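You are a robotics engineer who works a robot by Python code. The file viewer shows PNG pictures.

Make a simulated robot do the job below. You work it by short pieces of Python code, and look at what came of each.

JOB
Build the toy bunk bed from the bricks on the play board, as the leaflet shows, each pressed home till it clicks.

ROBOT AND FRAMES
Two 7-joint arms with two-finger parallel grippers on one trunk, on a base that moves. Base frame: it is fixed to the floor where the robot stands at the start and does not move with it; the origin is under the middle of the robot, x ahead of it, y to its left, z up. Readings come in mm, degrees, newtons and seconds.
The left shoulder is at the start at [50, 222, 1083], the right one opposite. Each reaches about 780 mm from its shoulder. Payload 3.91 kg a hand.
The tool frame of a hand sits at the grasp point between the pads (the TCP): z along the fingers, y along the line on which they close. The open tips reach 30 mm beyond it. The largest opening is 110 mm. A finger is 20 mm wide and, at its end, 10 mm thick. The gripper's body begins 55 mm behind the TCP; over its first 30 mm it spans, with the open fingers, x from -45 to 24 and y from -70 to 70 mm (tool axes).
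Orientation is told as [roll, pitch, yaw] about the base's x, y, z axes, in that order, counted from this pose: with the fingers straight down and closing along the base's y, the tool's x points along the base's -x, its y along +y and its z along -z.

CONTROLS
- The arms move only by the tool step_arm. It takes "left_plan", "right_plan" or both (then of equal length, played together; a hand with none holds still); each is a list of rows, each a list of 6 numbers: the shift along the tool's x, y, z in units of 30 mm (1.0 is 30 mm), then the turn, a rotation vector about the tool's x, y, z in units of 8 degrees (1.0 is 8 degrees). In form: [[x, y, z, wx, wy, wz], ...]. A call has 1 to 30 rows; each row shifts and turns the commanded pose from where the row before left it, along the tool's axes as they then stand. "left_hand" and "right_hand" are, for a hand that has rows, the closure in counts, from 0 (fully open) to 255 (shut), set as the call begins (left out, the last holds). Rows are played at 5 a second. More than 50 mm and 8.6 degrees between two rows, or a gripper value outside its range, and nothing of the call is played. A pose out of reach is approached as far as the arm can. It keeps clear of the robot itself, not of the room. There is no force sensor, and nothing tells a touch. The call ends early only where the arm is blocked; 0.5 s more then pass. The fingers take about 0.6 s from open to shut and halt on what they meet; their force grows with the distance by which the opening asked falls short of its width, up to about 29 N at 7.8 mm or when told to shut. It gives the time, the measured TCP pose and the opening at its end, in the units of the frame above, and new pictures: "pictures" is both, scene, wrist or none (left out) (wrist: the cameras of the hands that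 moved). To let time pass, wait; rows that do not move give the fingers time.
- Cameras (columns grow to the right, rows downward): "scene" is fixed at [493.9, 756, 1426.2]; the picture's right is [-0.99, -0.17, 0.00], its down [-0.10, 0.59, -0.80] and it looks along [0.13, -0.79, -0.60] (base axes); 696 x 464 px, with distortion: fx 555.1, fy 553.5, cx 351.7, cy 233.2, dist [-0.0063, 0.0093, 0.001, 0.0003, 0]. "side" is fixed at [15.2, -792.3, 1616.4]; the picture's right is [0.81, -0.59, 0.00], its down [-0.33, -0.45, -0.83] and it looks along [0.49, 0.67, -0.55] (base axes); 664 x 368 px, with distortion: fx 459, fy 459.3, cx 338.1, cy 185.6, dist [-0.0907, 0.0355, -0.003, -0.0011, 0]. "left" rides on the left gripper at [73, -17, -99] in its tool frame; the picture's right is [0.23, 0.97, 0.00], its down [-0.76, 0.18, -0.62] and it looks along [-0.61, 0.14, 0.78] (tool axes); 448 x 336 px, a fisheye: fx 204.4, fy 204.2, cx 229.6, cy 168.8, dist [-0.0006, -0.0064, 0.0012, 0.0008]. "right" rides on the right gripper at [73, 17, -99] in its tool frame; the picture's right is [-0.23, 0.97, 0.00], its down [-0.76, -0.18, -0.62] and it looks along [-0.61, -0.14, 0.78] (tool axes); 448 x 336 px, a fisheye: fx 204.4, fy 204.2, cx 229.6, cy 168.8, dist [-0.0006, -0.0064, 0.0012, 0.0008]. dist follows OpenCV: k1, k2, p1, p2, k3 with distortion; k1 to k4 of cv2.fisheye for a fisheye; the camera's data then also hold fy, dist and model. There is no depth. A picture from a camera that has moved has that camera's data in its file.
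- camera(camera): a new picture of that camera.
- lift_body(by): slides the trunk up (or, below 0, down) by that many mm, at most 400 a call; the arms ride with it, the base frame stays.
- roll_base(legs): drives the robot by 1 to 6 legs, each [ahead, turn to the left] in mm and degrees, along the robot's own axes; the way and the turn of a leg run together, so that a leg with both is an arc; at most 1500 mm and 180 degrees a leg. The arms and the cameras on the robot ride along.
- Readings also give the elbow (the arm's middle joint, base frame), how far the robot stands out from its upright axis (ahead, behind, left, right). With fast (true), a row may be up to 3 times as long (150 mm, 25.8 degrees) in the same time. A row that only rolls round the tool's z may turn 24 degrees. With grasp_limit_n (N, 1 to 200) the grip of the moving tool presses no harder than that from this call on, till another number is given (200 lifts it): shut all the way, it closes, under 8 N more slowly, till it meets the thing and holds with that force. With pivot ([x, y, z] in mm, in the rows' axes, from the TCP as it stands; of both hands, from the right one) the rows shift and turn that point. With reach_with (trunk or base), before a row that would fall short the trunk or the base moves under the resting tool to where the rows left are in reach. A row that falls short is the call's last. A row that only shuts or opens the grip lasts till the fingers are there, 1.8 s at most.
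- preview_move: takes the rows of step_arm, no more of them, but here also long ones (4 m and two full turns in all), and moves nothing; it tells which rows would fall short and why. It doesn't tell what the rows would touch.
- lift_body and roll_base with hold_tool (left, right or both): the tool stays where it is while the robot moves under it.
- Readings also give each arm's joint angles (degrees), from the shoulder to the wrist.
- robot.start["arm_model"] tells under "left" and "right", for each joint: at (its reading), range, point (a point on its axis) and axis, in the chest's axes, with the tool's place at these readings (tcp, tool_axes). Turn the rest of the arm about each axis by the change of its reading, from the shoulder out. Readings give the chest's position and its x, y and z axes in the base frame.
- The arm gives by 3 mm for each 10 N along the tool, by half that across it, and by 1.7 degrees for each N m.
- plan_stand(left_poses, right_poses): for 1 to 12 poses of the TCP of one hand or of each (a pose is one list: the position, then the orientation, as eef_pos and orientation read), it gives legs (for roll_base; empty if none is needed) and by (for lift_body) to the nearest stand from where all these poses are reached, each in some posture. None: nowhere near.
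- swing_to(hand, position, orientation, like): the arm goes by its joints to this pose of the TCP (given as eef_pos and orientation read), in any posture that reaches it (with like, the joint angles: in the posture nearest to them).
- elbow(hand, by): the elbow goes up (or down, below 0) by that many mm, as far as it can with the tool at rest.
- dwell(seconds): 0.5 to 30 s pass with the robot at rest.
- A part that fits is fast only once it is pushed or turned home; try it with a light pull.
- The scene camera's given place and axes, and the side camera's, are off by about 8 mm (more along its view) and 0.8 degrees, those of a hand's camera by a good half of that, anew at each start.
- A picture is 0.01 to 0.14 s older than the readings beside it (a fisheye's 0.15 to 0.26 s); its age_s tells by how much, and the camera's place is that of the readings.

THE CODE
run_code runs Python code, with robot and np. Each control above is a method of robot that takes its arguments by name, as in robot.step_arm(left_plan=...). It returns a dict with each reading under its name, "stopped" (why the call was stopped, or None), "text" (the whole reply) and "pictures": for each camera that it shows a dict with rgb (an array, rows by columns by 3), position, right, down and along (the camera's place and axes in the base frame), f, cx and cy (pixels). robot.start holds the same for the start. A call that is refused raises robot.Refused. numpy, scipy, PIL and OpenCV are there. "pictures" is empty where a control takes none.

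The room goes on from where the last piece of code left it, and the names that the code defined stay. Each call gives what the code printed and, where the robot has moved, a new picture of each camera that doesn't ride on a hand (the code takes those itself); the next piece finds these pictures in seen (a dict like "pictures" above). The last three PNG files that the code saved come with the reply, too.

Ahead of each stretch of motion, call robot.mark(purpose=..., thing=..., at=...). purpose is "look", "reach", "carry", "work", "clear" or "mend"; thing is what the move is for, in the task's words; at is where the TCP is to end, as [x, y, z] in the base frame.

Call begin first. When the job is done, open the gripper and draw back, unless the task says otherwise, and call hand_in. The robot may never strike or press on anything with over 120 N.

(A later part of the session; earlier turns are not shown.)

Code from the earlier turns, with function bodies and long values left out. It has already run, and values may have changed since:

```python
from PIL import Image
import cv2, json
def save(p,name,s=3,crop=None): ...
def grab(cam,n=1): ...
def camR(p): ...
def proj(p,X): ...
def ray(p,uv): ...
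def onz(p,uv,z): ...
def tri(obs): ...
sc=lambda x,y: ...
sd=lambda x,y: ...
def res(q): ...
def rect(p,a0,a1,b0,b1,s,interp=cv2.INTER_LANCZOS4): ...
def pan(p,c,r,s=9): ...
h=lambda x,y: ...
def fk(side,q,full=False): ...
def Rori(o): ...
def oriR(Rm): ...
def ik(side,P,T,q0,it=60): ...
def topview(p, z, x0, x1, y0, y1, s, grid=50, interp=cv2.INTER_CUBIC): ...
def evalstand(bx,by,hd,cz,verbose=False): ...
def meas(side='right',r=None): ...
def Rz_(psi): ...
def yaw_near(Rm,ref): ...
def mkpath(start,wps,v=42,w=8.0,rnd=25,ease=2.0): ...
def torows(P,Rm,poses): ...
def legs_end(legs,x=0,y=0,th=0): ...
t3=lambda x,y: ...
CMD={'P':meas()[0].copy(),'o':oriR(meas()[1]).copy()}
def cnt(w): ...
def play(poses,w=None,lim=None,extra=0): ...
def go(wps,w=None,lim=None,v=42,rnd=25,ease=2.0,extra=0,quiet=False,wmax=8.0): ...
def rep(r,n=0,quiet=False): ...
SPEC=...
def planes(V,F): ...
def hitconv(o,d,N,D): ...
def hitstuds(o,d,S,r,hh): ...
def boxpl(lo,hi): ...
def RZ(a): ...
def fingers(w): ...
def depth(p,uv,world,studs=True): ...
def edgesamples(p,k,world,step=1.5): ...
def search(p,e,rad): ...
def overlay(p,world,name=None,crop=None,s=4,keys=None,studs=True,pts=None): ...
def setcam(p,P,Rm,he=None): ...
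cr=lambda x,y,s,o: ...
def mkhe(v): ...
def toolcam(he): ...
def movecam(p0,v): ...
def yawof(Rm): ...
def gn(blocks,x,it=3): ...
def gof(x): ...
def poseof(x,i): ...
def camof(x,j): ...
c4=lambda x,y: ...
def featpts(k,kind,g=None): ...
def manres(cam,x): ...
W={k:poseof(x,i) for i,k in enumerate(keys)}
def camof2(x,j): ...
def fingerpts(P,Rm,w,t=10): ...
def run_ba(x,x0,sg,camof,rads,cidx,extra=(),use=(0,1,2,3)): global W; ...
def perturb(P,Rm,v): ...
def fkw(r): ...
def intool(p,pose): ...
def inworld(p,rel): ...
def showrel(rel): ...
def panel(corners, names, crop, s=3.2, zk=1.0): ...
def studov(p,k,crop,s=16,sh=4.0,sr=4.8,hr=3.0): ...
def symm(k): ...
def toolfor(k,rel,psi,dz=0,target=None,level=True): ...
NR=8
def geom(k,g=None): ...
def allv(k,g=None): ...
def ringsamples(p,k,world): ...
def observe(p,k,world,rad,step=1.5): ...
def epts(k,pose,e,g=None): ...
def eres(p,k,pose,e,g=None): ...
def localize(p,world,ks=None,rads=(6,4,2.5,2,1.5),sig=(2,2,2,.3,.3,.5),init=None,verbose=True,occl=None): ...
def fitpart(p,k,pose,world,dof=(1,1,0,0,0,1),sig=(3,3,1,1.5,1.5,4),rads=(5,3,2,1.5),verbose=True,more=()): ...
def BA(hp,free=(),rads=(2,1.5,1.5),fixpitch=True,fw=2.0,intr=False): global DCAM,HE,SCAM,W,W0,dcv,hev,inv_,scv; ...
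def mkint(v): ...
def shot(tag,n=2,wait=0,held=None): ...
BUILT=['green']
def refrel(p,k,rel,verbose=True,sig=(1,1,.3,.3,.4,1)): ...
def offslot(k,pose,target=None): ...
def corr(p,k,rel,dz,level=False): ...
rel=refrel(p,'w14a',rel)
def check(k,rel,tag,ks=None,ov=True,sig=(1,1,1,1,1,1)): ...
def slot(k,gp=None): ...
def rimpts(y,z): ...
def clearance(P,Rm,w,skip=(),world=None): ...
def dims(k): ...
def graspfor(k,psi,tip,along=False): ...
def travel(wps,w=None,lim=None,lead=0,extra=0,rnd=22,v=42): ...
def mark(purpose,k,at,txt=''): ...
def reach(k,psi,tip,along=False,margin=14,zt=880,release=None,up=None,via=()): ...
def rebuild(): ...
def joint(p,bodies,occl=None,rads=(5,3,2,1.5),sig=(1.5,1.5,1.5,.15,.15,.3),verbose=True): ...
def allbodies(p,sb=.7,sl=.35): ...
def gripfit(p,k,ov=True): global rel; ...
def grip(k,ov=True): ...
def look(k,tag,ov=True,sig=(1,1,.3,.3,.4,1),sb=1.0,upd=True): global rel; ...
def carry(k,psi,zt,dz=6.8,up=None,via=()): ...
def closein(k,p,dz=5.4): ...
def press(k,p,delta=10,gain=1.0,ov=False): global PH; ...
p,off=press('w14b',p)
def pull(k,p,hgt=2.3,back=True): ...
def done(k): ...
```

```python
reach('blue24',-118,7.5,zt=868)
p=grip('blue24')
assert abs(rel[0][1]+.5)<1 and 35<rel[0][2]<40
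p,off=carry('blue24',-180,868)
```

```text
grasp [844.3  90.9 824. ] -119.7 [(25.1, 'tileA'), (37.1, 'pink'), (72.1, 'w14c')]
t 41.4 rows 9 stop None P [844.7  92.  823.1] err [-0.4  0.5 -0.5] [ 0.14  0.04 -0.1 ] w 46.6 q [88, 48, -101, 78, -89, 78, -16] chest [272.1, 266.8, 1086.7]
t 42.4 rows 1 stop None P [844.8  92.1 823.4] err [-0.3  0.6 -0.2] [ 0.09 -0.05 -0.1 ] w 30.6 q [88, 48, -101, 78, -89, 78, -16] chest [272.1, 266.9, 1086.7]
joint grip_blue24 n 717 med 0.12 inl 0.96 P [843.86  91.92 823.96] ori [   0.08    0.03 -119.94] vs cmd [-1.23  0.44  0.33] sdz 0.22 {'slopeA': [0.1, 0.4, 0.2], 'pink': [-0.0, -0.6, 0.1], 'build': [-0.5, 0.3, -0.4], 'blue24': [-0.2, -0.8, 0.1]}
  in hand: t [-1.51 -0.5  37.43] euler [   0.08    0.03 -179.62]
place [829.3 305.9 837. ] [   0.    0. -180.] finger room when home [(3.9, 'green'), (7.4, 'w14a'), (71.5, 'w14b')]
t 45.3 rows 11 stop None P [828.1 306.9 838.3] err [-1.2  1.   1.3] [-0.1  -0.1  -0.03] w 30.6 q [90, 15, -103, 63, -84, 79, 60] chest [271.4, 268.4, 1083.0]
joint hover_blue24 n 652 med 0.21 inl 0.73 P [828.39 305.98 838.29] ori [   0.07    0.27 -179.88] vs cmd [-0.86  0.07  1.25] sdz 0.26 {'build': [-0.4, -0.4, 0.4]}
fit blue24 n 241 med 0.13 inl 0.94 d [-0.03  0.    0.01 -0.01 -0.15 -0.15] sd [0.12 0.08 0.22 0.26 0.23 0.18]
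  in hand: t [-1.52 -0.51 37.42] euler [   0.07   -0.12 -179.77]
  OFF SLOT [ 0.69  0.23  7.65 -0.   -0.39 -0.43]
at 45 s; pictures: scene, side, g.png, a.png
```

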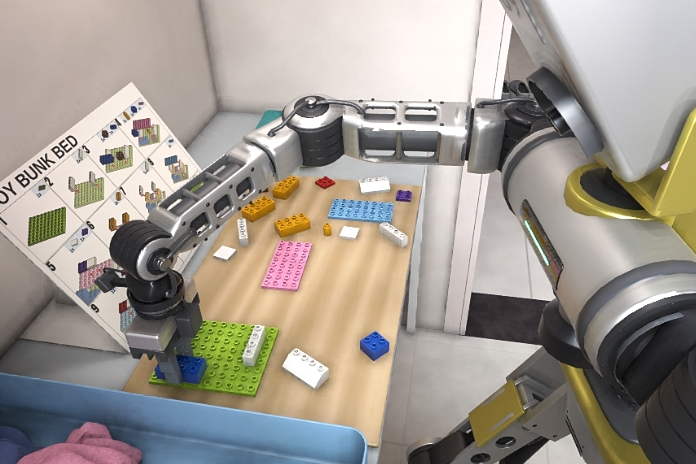

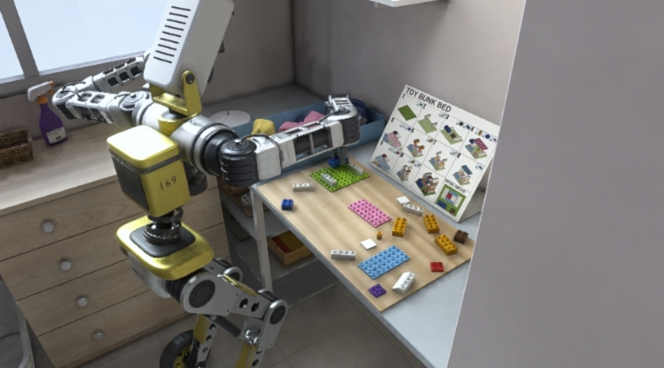

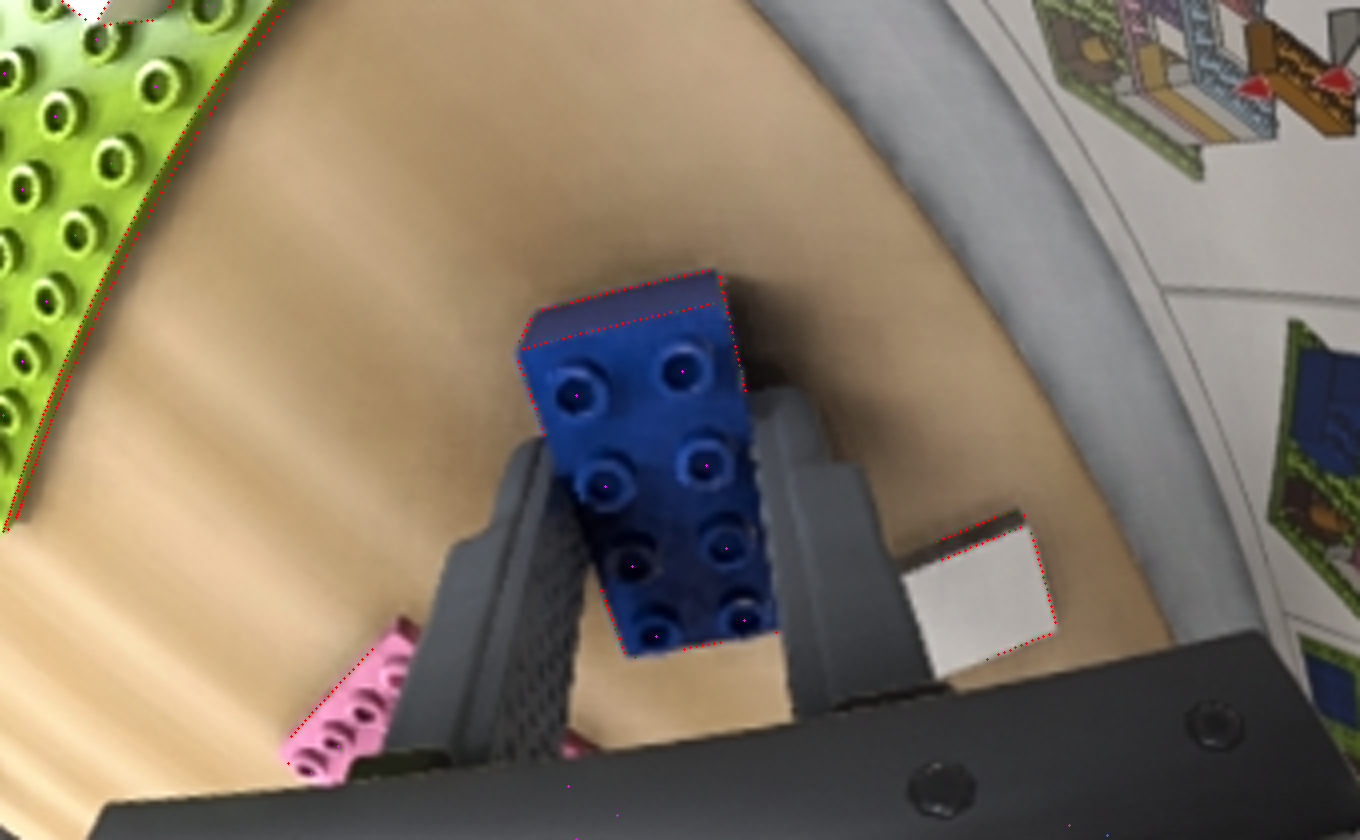

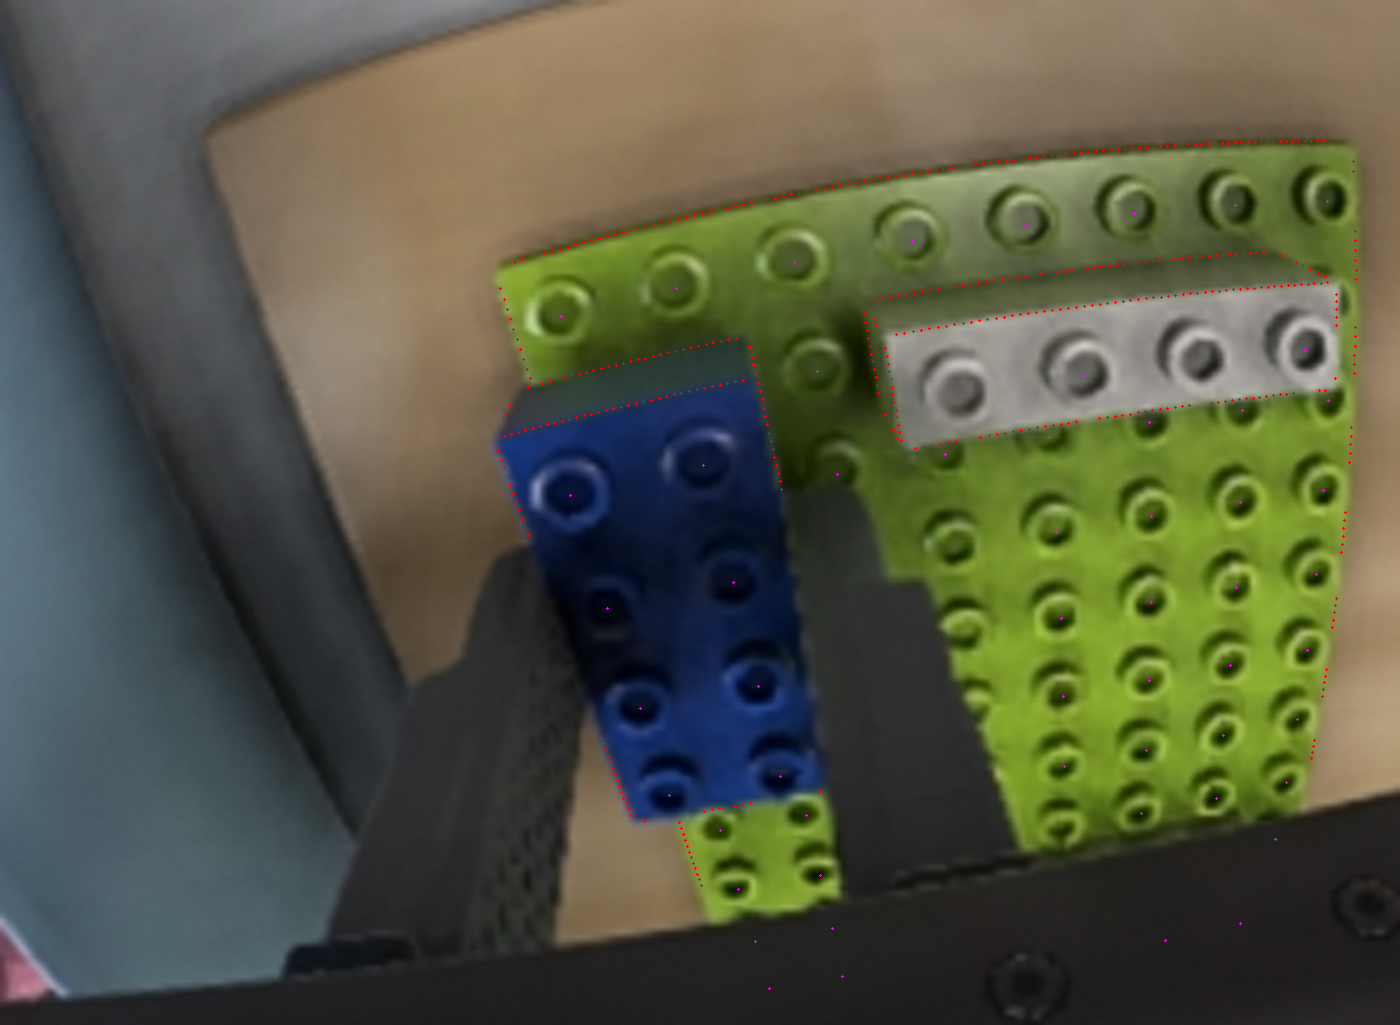

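```python
def resview(p,ks,name,crop,s=8,rad=2):
    im=cv2.resize(p['rgb'][crop[1]:crop[3],crop[0]:crop[2]],None,fx=s,fy=s,interpolation=cv2.INTER_CUBIC).copy()
    f=lambda u:tuple(((u-crop[:2]+.5)*s-.5).round().astype(int).tolist())
    for k in ks:
        e=observe(p,k,W,rad)
        if e is None: continue
        for u,o,w in zip(e['uv'],e['obs'],e['w']):
            cv2.circle(im,f(u),1,(255,0,0),-1)
            if w>.2: cv2.circle(im,f(o),1,(0,255,255) if np.linalg.norm(u-o)<.5 else (255,255,0),-1)
    Image.fromarray(im).save(name)
resview(p,BUILT+['blue24'],'a.png',(180,40,370,210),9)
```

```text
at 45 s; pictures: a.png
```

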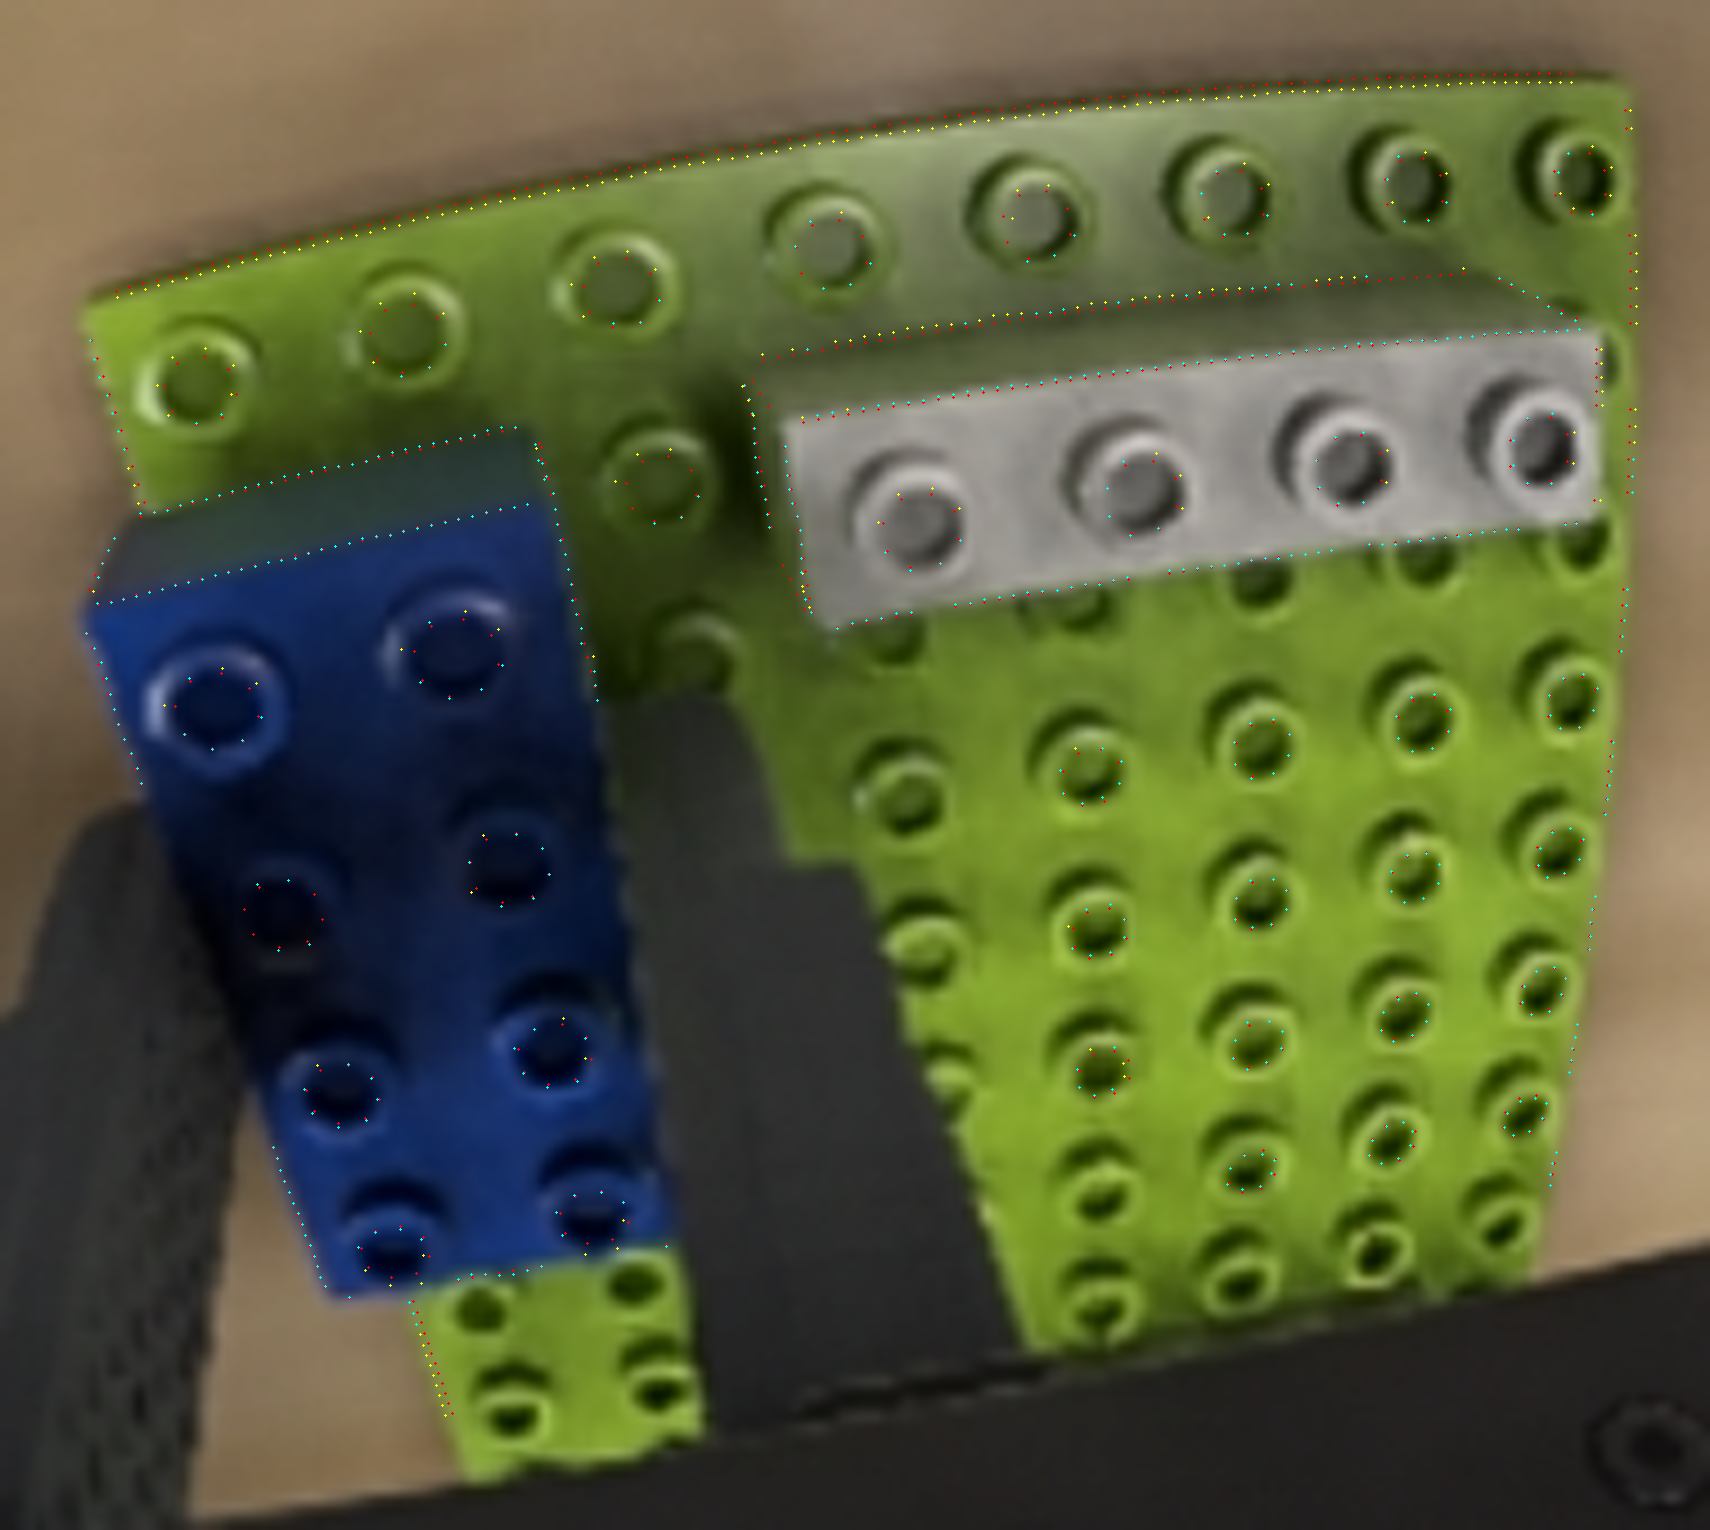

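```python
_edgesamples=edgesamples
def edgesamples(p,k,world,step=1.5):
    e=_edgesamples(p,k,world,step)
    if e is None or SPEC[k][3]=='round': return e
    t,Rm=world[k]; V,F,S=geom(k); N,D=planes(V,F); o=Rm.T@(p['position']-t); vis=(N@o-D)>0
    keep=np.ones(len(e['ia']),bool); Xl=V[e['ia']]+(V[e['ib']]-V[e['ia']])*e['fr'][:,None]
    for a,b in set(zip(e['ia'].tolist(),e['ib'].tolist())):
        m=(e['ia']==a)&(e['ib']==b); tg=V[b]-V[a]; tg=tg/np.linalg.norm(tg)
        for fi,f in enumerate(F):
            if vis[fi] and a in f and b in f:
                d=V[f]-V[a]; d=d-np.outer(d@tg,tg); d=d[np.linalg.norm(d,axis=1).argmax()]
                th=np.abs(((proj(p,(Xl[m]+d)@Rm.T+t)-e['uv'][m])*e['nv'][m]).sum(1))
                keep[np.where(m)[0][(th>.3)&(th<(3.0 if p['model']=='fisheye' else 2.0))]]=False
    if not keep.any(): return None
    return {q:v[keep] for q,v in e.items()}
_ring=ringsamples
def ringsamples(p,k,world):
    e=_ring(p,k,world)
    if e is None: return None
    w=np.where(np.abs(e['d'])<1.7,np.clip((e['g']-1.5)/7,0,1),0).reshape(-1,NR); e['w']=np.minimum(w,np.roll(w,NR//2,1)).ravel()*.8
    return e
def relook(p,k,sig=(1,1,.3,.3,.4,1),sb=1.0):
    global rel
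    W.pop(k,None); joint(p,allbodies(p,sb),occl={k:rel}); rel=refrel(p,k,rel,sig=sig); showrel(rel); W[k]=inworld(p,rel); off=offslot(k,W[k]); print('  OFF SLOT',off); return off
off=relook(p,'blue24')
resview(p,BUILT+['blue24'],'a.png',(180,40,370,210),9)
```

```text
joint hover_blue24 n 536 med 0.09 inl 0.96 P [828.   305.61 837.54] ori [   0.07    0.01 -179.84] vs cmd [-1.26 -0.3   0.5 ] sdz 0.22 {}
fit blue24 n 220 med 0.13 inl 0.94 d [ 0.04 -0.03  0.06 -0.05 -0.08 -0.06] sd [0.12 0.1  0.23 0.28 0.23 0.18]
  in hand: t [-1.47 -0.47 37.36] euler [   0.02   -0.2  -179.84]
  OFF SLOT [-0.01  0.    6.96 -0.05 -0.2  -0.25]
at 45 s; pictures: a.png
```

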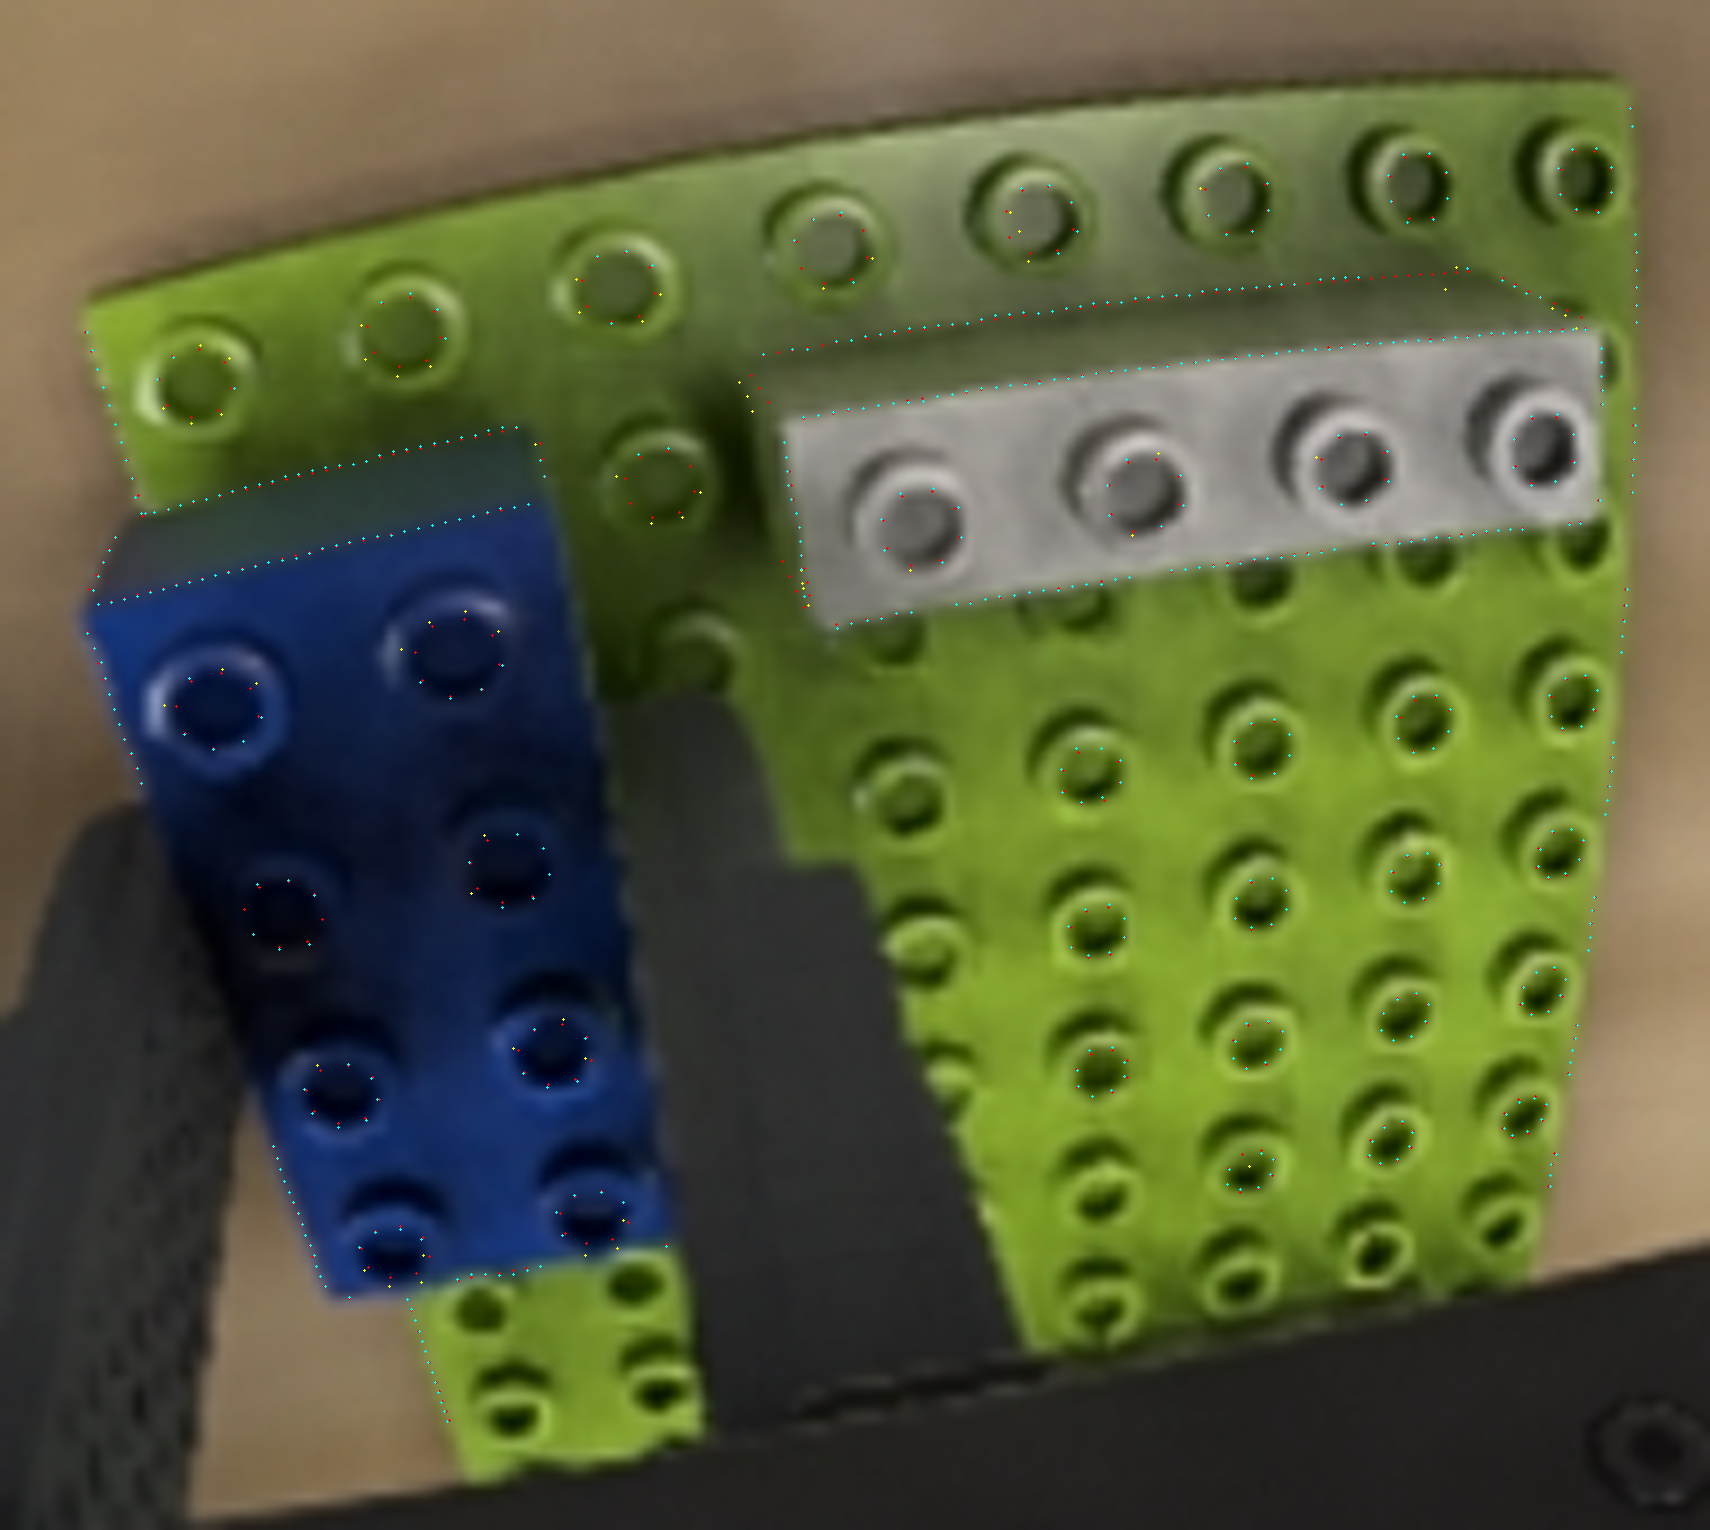

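```python
def good(off,k,tol=.38):
    L=max(dims(k))/2
    return abs(off[0])<tol and abs(off[1])<tol and (SPEC[k][3]=='round' or abs(np.radians(off[5]))*L<.35)
def settle(k,p,off,dz=5.0,n=3,tol=.38):
    for i in range(n):
        p,off=closein(k,p,dz)
        if good(off,k,tol): return p,off,True
    return p,off,False
p,off,ok=settle('blue24',p,off)
if ok:
    p,off=press('blue24',p,delta=12,gain=.7,ov=True)
    if abs(off[2])<.6: print(pull('blue24',p))
```

```text
t 46.0 rows 1 stop None P [828.6 306.7 834.7] err [-0.7  0.8 -0.4] [-0.1  -0.1  -0.19] w 30.6 q [90, 15, -103, 63, -84, 79, 60] chest [271.4, 268.4, 1083.0]
joint near_blue24 n 559 med 0.1 inl 0.96 P [827.92 305.54 835.89] ori [   0.13   -0.01 -179.9 ] vs cmd [-1.34 -0.37  0.81] sdz 0.21 {}
fit blue24 n 220 med 0.11 inl 0.92 d [ 0.04 -0.05  0.11 -0.04  0.06  0.01] sd [0.12 0.1  0.23 0.28 0.23 0.18]
  in hand: t [-1.44 -0.41 37.25] euler [  -0.01   -0.14 -179.82]
  OFF SLOT [-0.05 -0.15  5.43 -0.15 -0.12 -0.3 ]
t 47.9 rows 7 stop None P [828.6 307.5 834. ] err [-0.7  1.5 16.4] [ 0.   -0.4   0.01] w 30.6 q [90, 15, -103, 62, -84, 78, 59] chest [270.0, 267.9, 1082.6]
joint press_blue24 n 566 med 0.1 inl 0.96 P [828.48 305.7  833.67] ori [   0.03    0.27 -179.43] vs cmd [-0.82 -0.33 16.02] sdz 0.2 {}
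fit blue24 n 215 med 0.09 inl 0.94 d [ 0.03 -0.09  0.6  -0.18  0.64 -0.15] sd [0.17 0.13 0.34 0.53 0.29 0.19]
  in hand: t [-1.51 -0.29 36.65] euler [  -0.2     0.5  -179.98]
  OFF SLOT [ 0.84 -0.18  3.8  -0.23  0.23 -0.06]
at 48 s; pictures: scene, side, a.png
```

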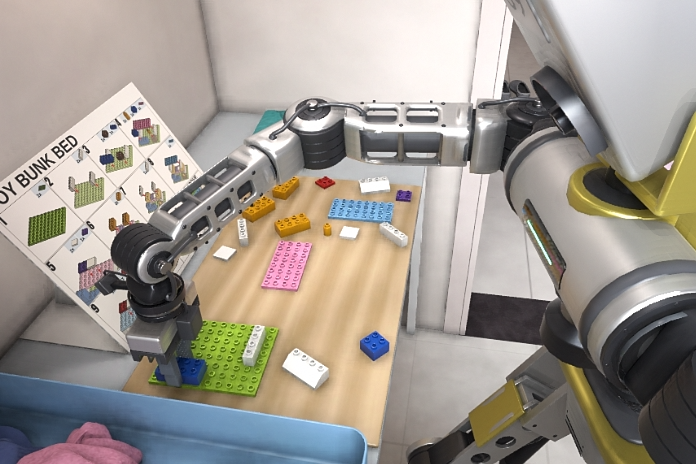

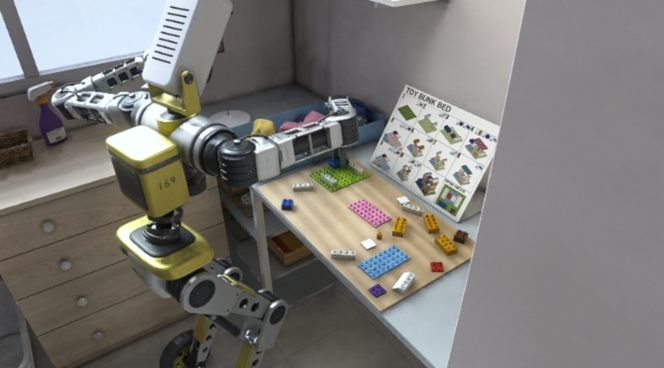

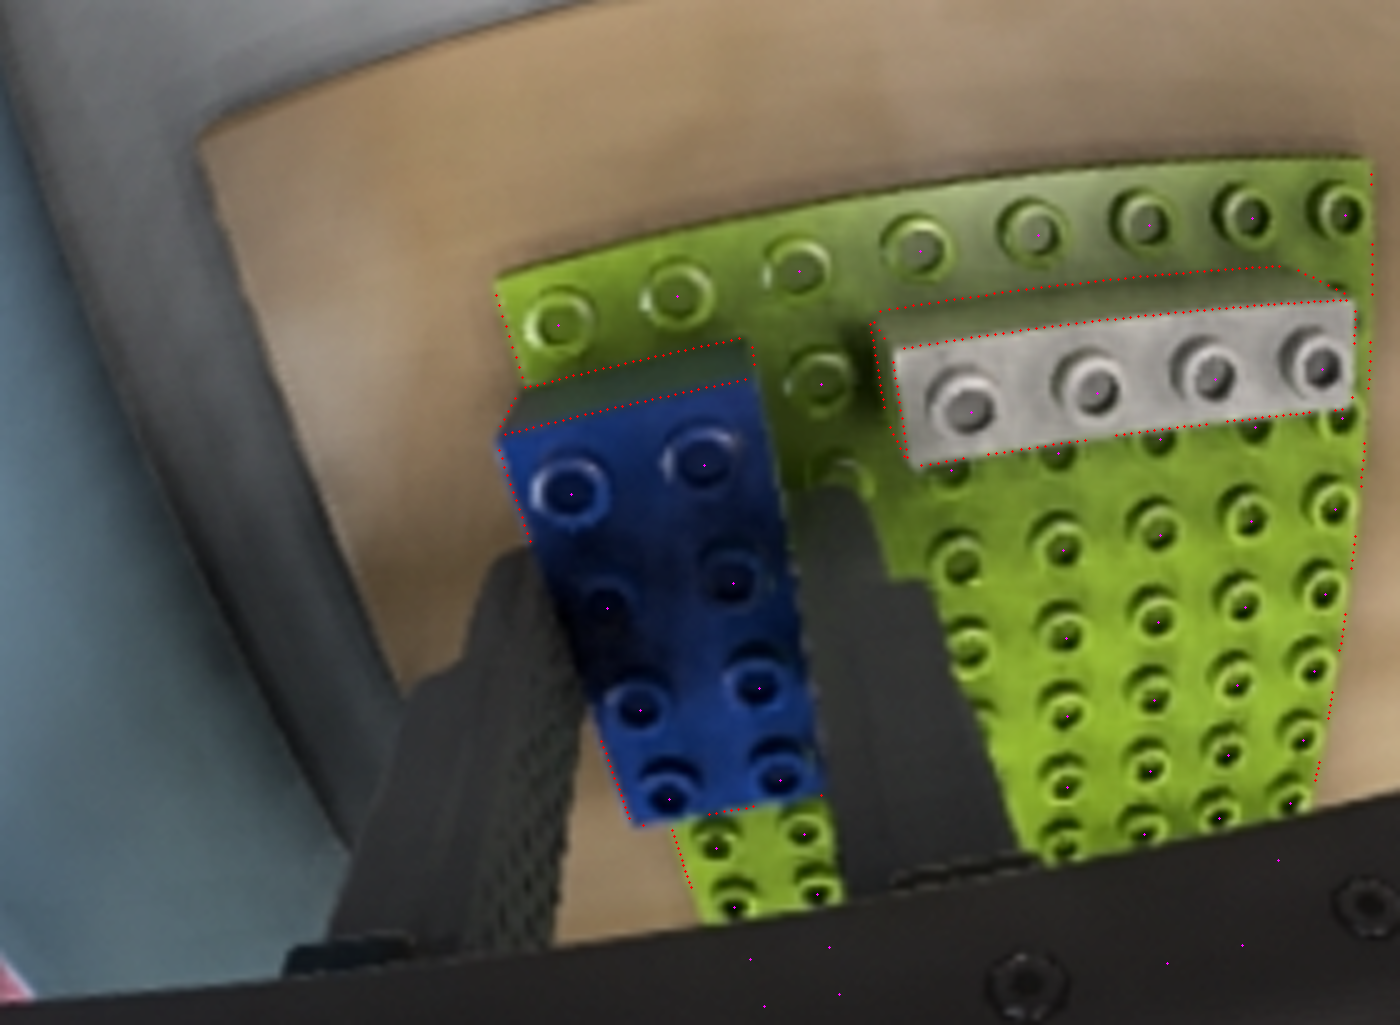

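```python
mark('mend','blue24',PH+[0,0,5.6],': ease it free and line it up again')
go([(PH+[0,0,5.6],CMD['o'])],v=7,ease=.01,extra=2)
p,off=look('blue24','free',ov=False,sig=(1,1,.6,.5,.6,1))
```

```text
t 49.0 rows 3 stop None P [827.9 306.8 833.2] err [-1.4  0.8 -2. ] [ 0.1  -0.2   0.11] w 30.6 q [90, 15, -103, 63, -84, 79, 59] chest [270.8, 269.3, 1084.0]
joint free_blue24 n 560 med 0.12 inl 0.97 P [827.02 303.68 831.4 ] ori [   0.16   -0.03 -179.33] vs cmd [-2.28 -2.34 -3.85] sdz 0.2 {'pink': [0.1, 0.4, -0.1], 'build': [-0.7, -2.2, 0.1]}
fit blue24 n 214 med 0.1 inl 0.93 d [-0.07  0.02  0.37 -0.08  0.69 -0.15] sd [0.15 0.12 0.3  0.42 0.26 0.19]
  in hand: t [-1.62 -0.42 36.88] euler [  -0.09    0.55 -179.98]
  OFF SLOT [-0.14 -0.04  1.31 -0.25  0.58 -0.07]
at 49 s; pictures: scene, side
```

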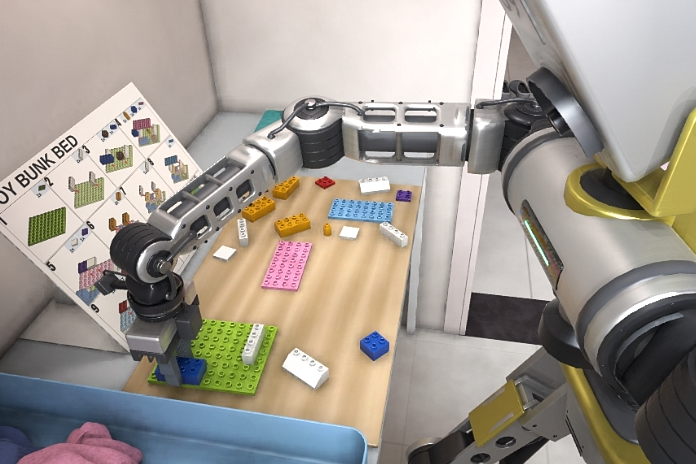

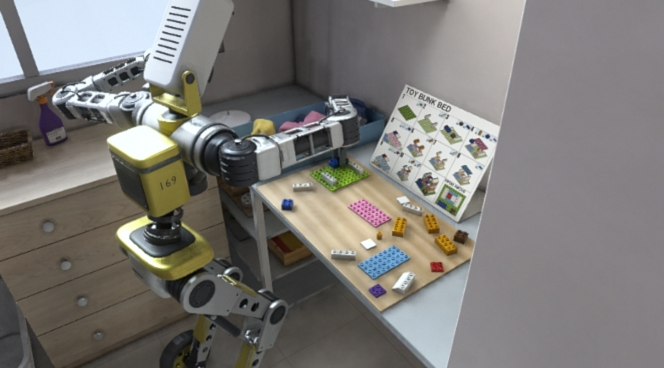

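```python
mark('work','blue24',PH,': press home')
go([(PH+[0,0,-12],CMD['o'])],v=4,ease=.01,extra=2)
p,off=look('blue24','press2',ov=True,sig=(1,1,1,.7,.7,1),upd=False,sb=2)
```

```text
t 50.5 rows 5 stop None P [828.2 305.1 829.9] err [-1.1 -0.9 12.3] [ 0.   -0.3   0.01] w 30.6 q [89, 15, -103, 62, -85, 78, 59] chest [270.5, 267.7, 1082.9]
joint press2_blue24 n 567 med 0.11 inl 0.97 P [827.94 304.85 829.97] ori [   0.02    0.11 -179.36] vs cmd [-1.36 -1.17 12.32] sdz 0.2 {'build': [1.0, 1.3, 0.0]}
fit blue24 n 213 med 0.09 inl 0.98 d [-0.02 -0.03  0.04 -0.07 -0.02  0.01] sd [0.16 0.13 0.32 0.52 0.26 0.19]
  in hand: t [-1.63 -0.37 36.84] euler [  -0.16    0.52 -179.97]
  OFF SLOT [-0.13 -0.1  -0.09 -0.19  0.42 -0.13]
at 51 s; pictures: scene, side, a.png
```

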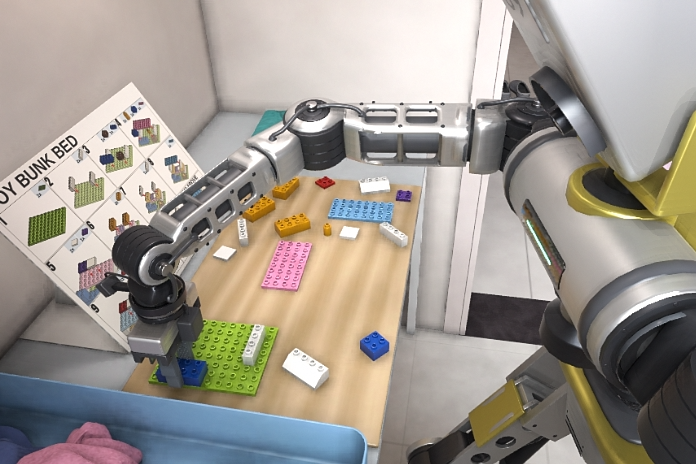

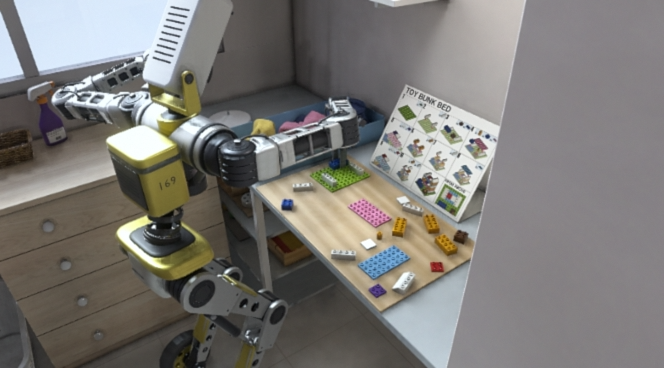

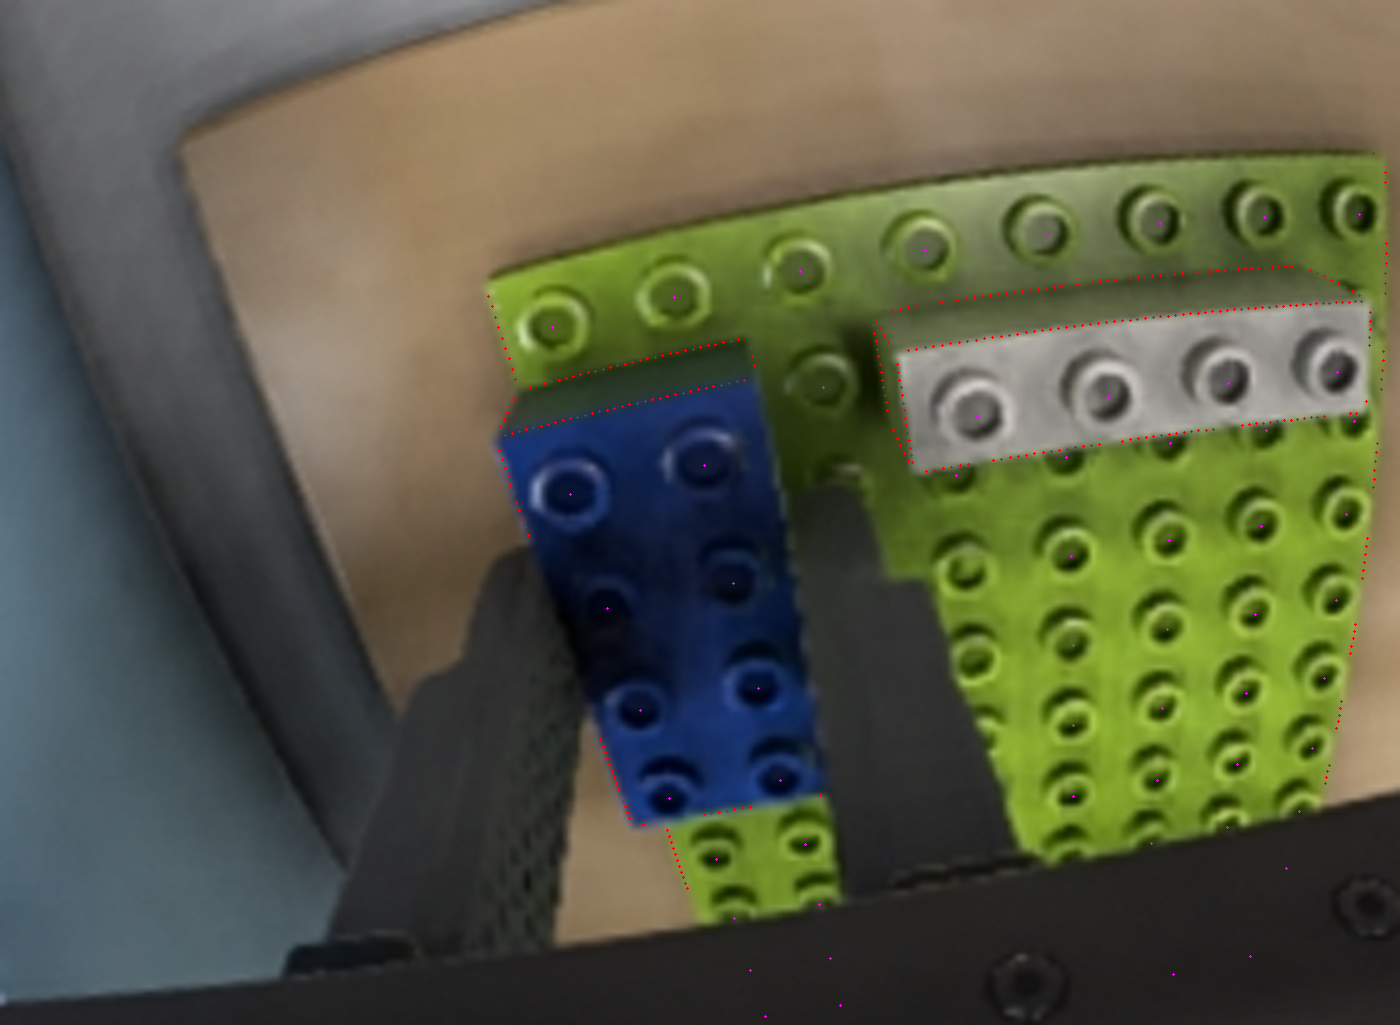

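```python
assert pull('blue24',p)
reach('brown',-158,7.5,margin=14,zt=872)
p=grip('brown')
assert abs(rel[0][1]+.5)<1 and 35<rel[0][2]<40
p,off=carry('brown',-180,876)
```

```text
t 51.8 rows 4 stop None P [829.1 305.9 832.8] err [-0.2 -0.1  0.8] [ 0.1  -0.1   0.11] w 30.6 q [90, 15, -103, 62, -84, 79, 59] chest [271.4, 269.1, 1083.7]
loc pull_blue24 n 477 med 0.11 inl 0.97 P [827.84 304.81 829.73] ori [   0.04    0.11 -179.37] vs cmd [-1.46 -1.21 -2.24] sd [0.12 0.11 0.24]
fit blue24 n 219 med 0.1 inl 0.95 d [ 0.   -0.05  0.12 -0.13 -0.02 -0.03] sd [0.16 0.14 0.33 0.62 0.28 0.19]
  hand rose by (reading) 2.7 ; part against the build [-0.21 -0.18 -0.24 -0.26  0.42 -0.19] slip [ 0.01  0.07 -0.12]
grasp [ 871.2 -208.   824. ] -158.5 [(14.5, 'or3'), (23.2, 'or2'), (96.9, 'w14c')]
t 56.6 rows 18 stop None P [ 869.7 -206.1  822.3] err [-2.3  1.3 -1.3] [-0.11  0.28 -0.19] w 46.6 q [84, 57, -98, 33, -81, 80, -33] chest [271.1, 268.3, 1082.5]
t 57.5 rows 1 stop None P [ 869.7 -206.4  822.5] err [-2.3  1.  -1.1] [-0.2   0.24 -0.19] w 30.9 q [84, 57, -98, 33, -81, 80, -33] chest [271.1, 268.3, 1082.5]
joint grip_brown n 505 med 0.12 inl 0.94 P [ 870.85 -208.23  822.96] ori [   0.     -0.31 -158.83] vs cmd [-1.11 -0.8  -0.68] sdz 0.33 {'brown': [0.1, -1.3, -0.9]}
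  in hand: t [ 0.19 -0.38 36.42] euler [  0.01  -0.31 179.38]
place [747.  303.8 836. ] [   0.     0.  -178.6] finger room when home [(2.9, 'green'), (5.8, 'w14b'), (37.9, 'blue24')]
t 61.6 rows 17 stop None P [744.7 301.9 836.6] err [-2.3 -1.9  0.6] [0.   0.   0.18] w 30.8 q [91, 23, -102, 88, -89, 78, 76] chest [271.2, 267.9, 1085.1]
joint hover_brown n 665 med 0.16 inl 0.92 P [744.83 302.34 836.59] ori [   0.01   -0.04 -178.39] vs cmd [-2.2  -1.44  0.56] sdz 0.18 {'build': [0.3, 0.6, 0.1]}
fit brown n 137 med 0.16 inl 0.88 d [-0.05 -0.06 -0.08 -0.04 -0.35 -0.2 ] sd [0.17 0.17 0.26 0.29 0.32 0.47]
  in hand: t [ 0.19 -0.32 36.5 ] euler [ -0.03  -0.65 179.18]
  OFF SLOT [-1.71 -1.95  6.88 -0.04 -0.61 -0.14]
at 62 s; pictures: scene, side, g.png, a.png
```

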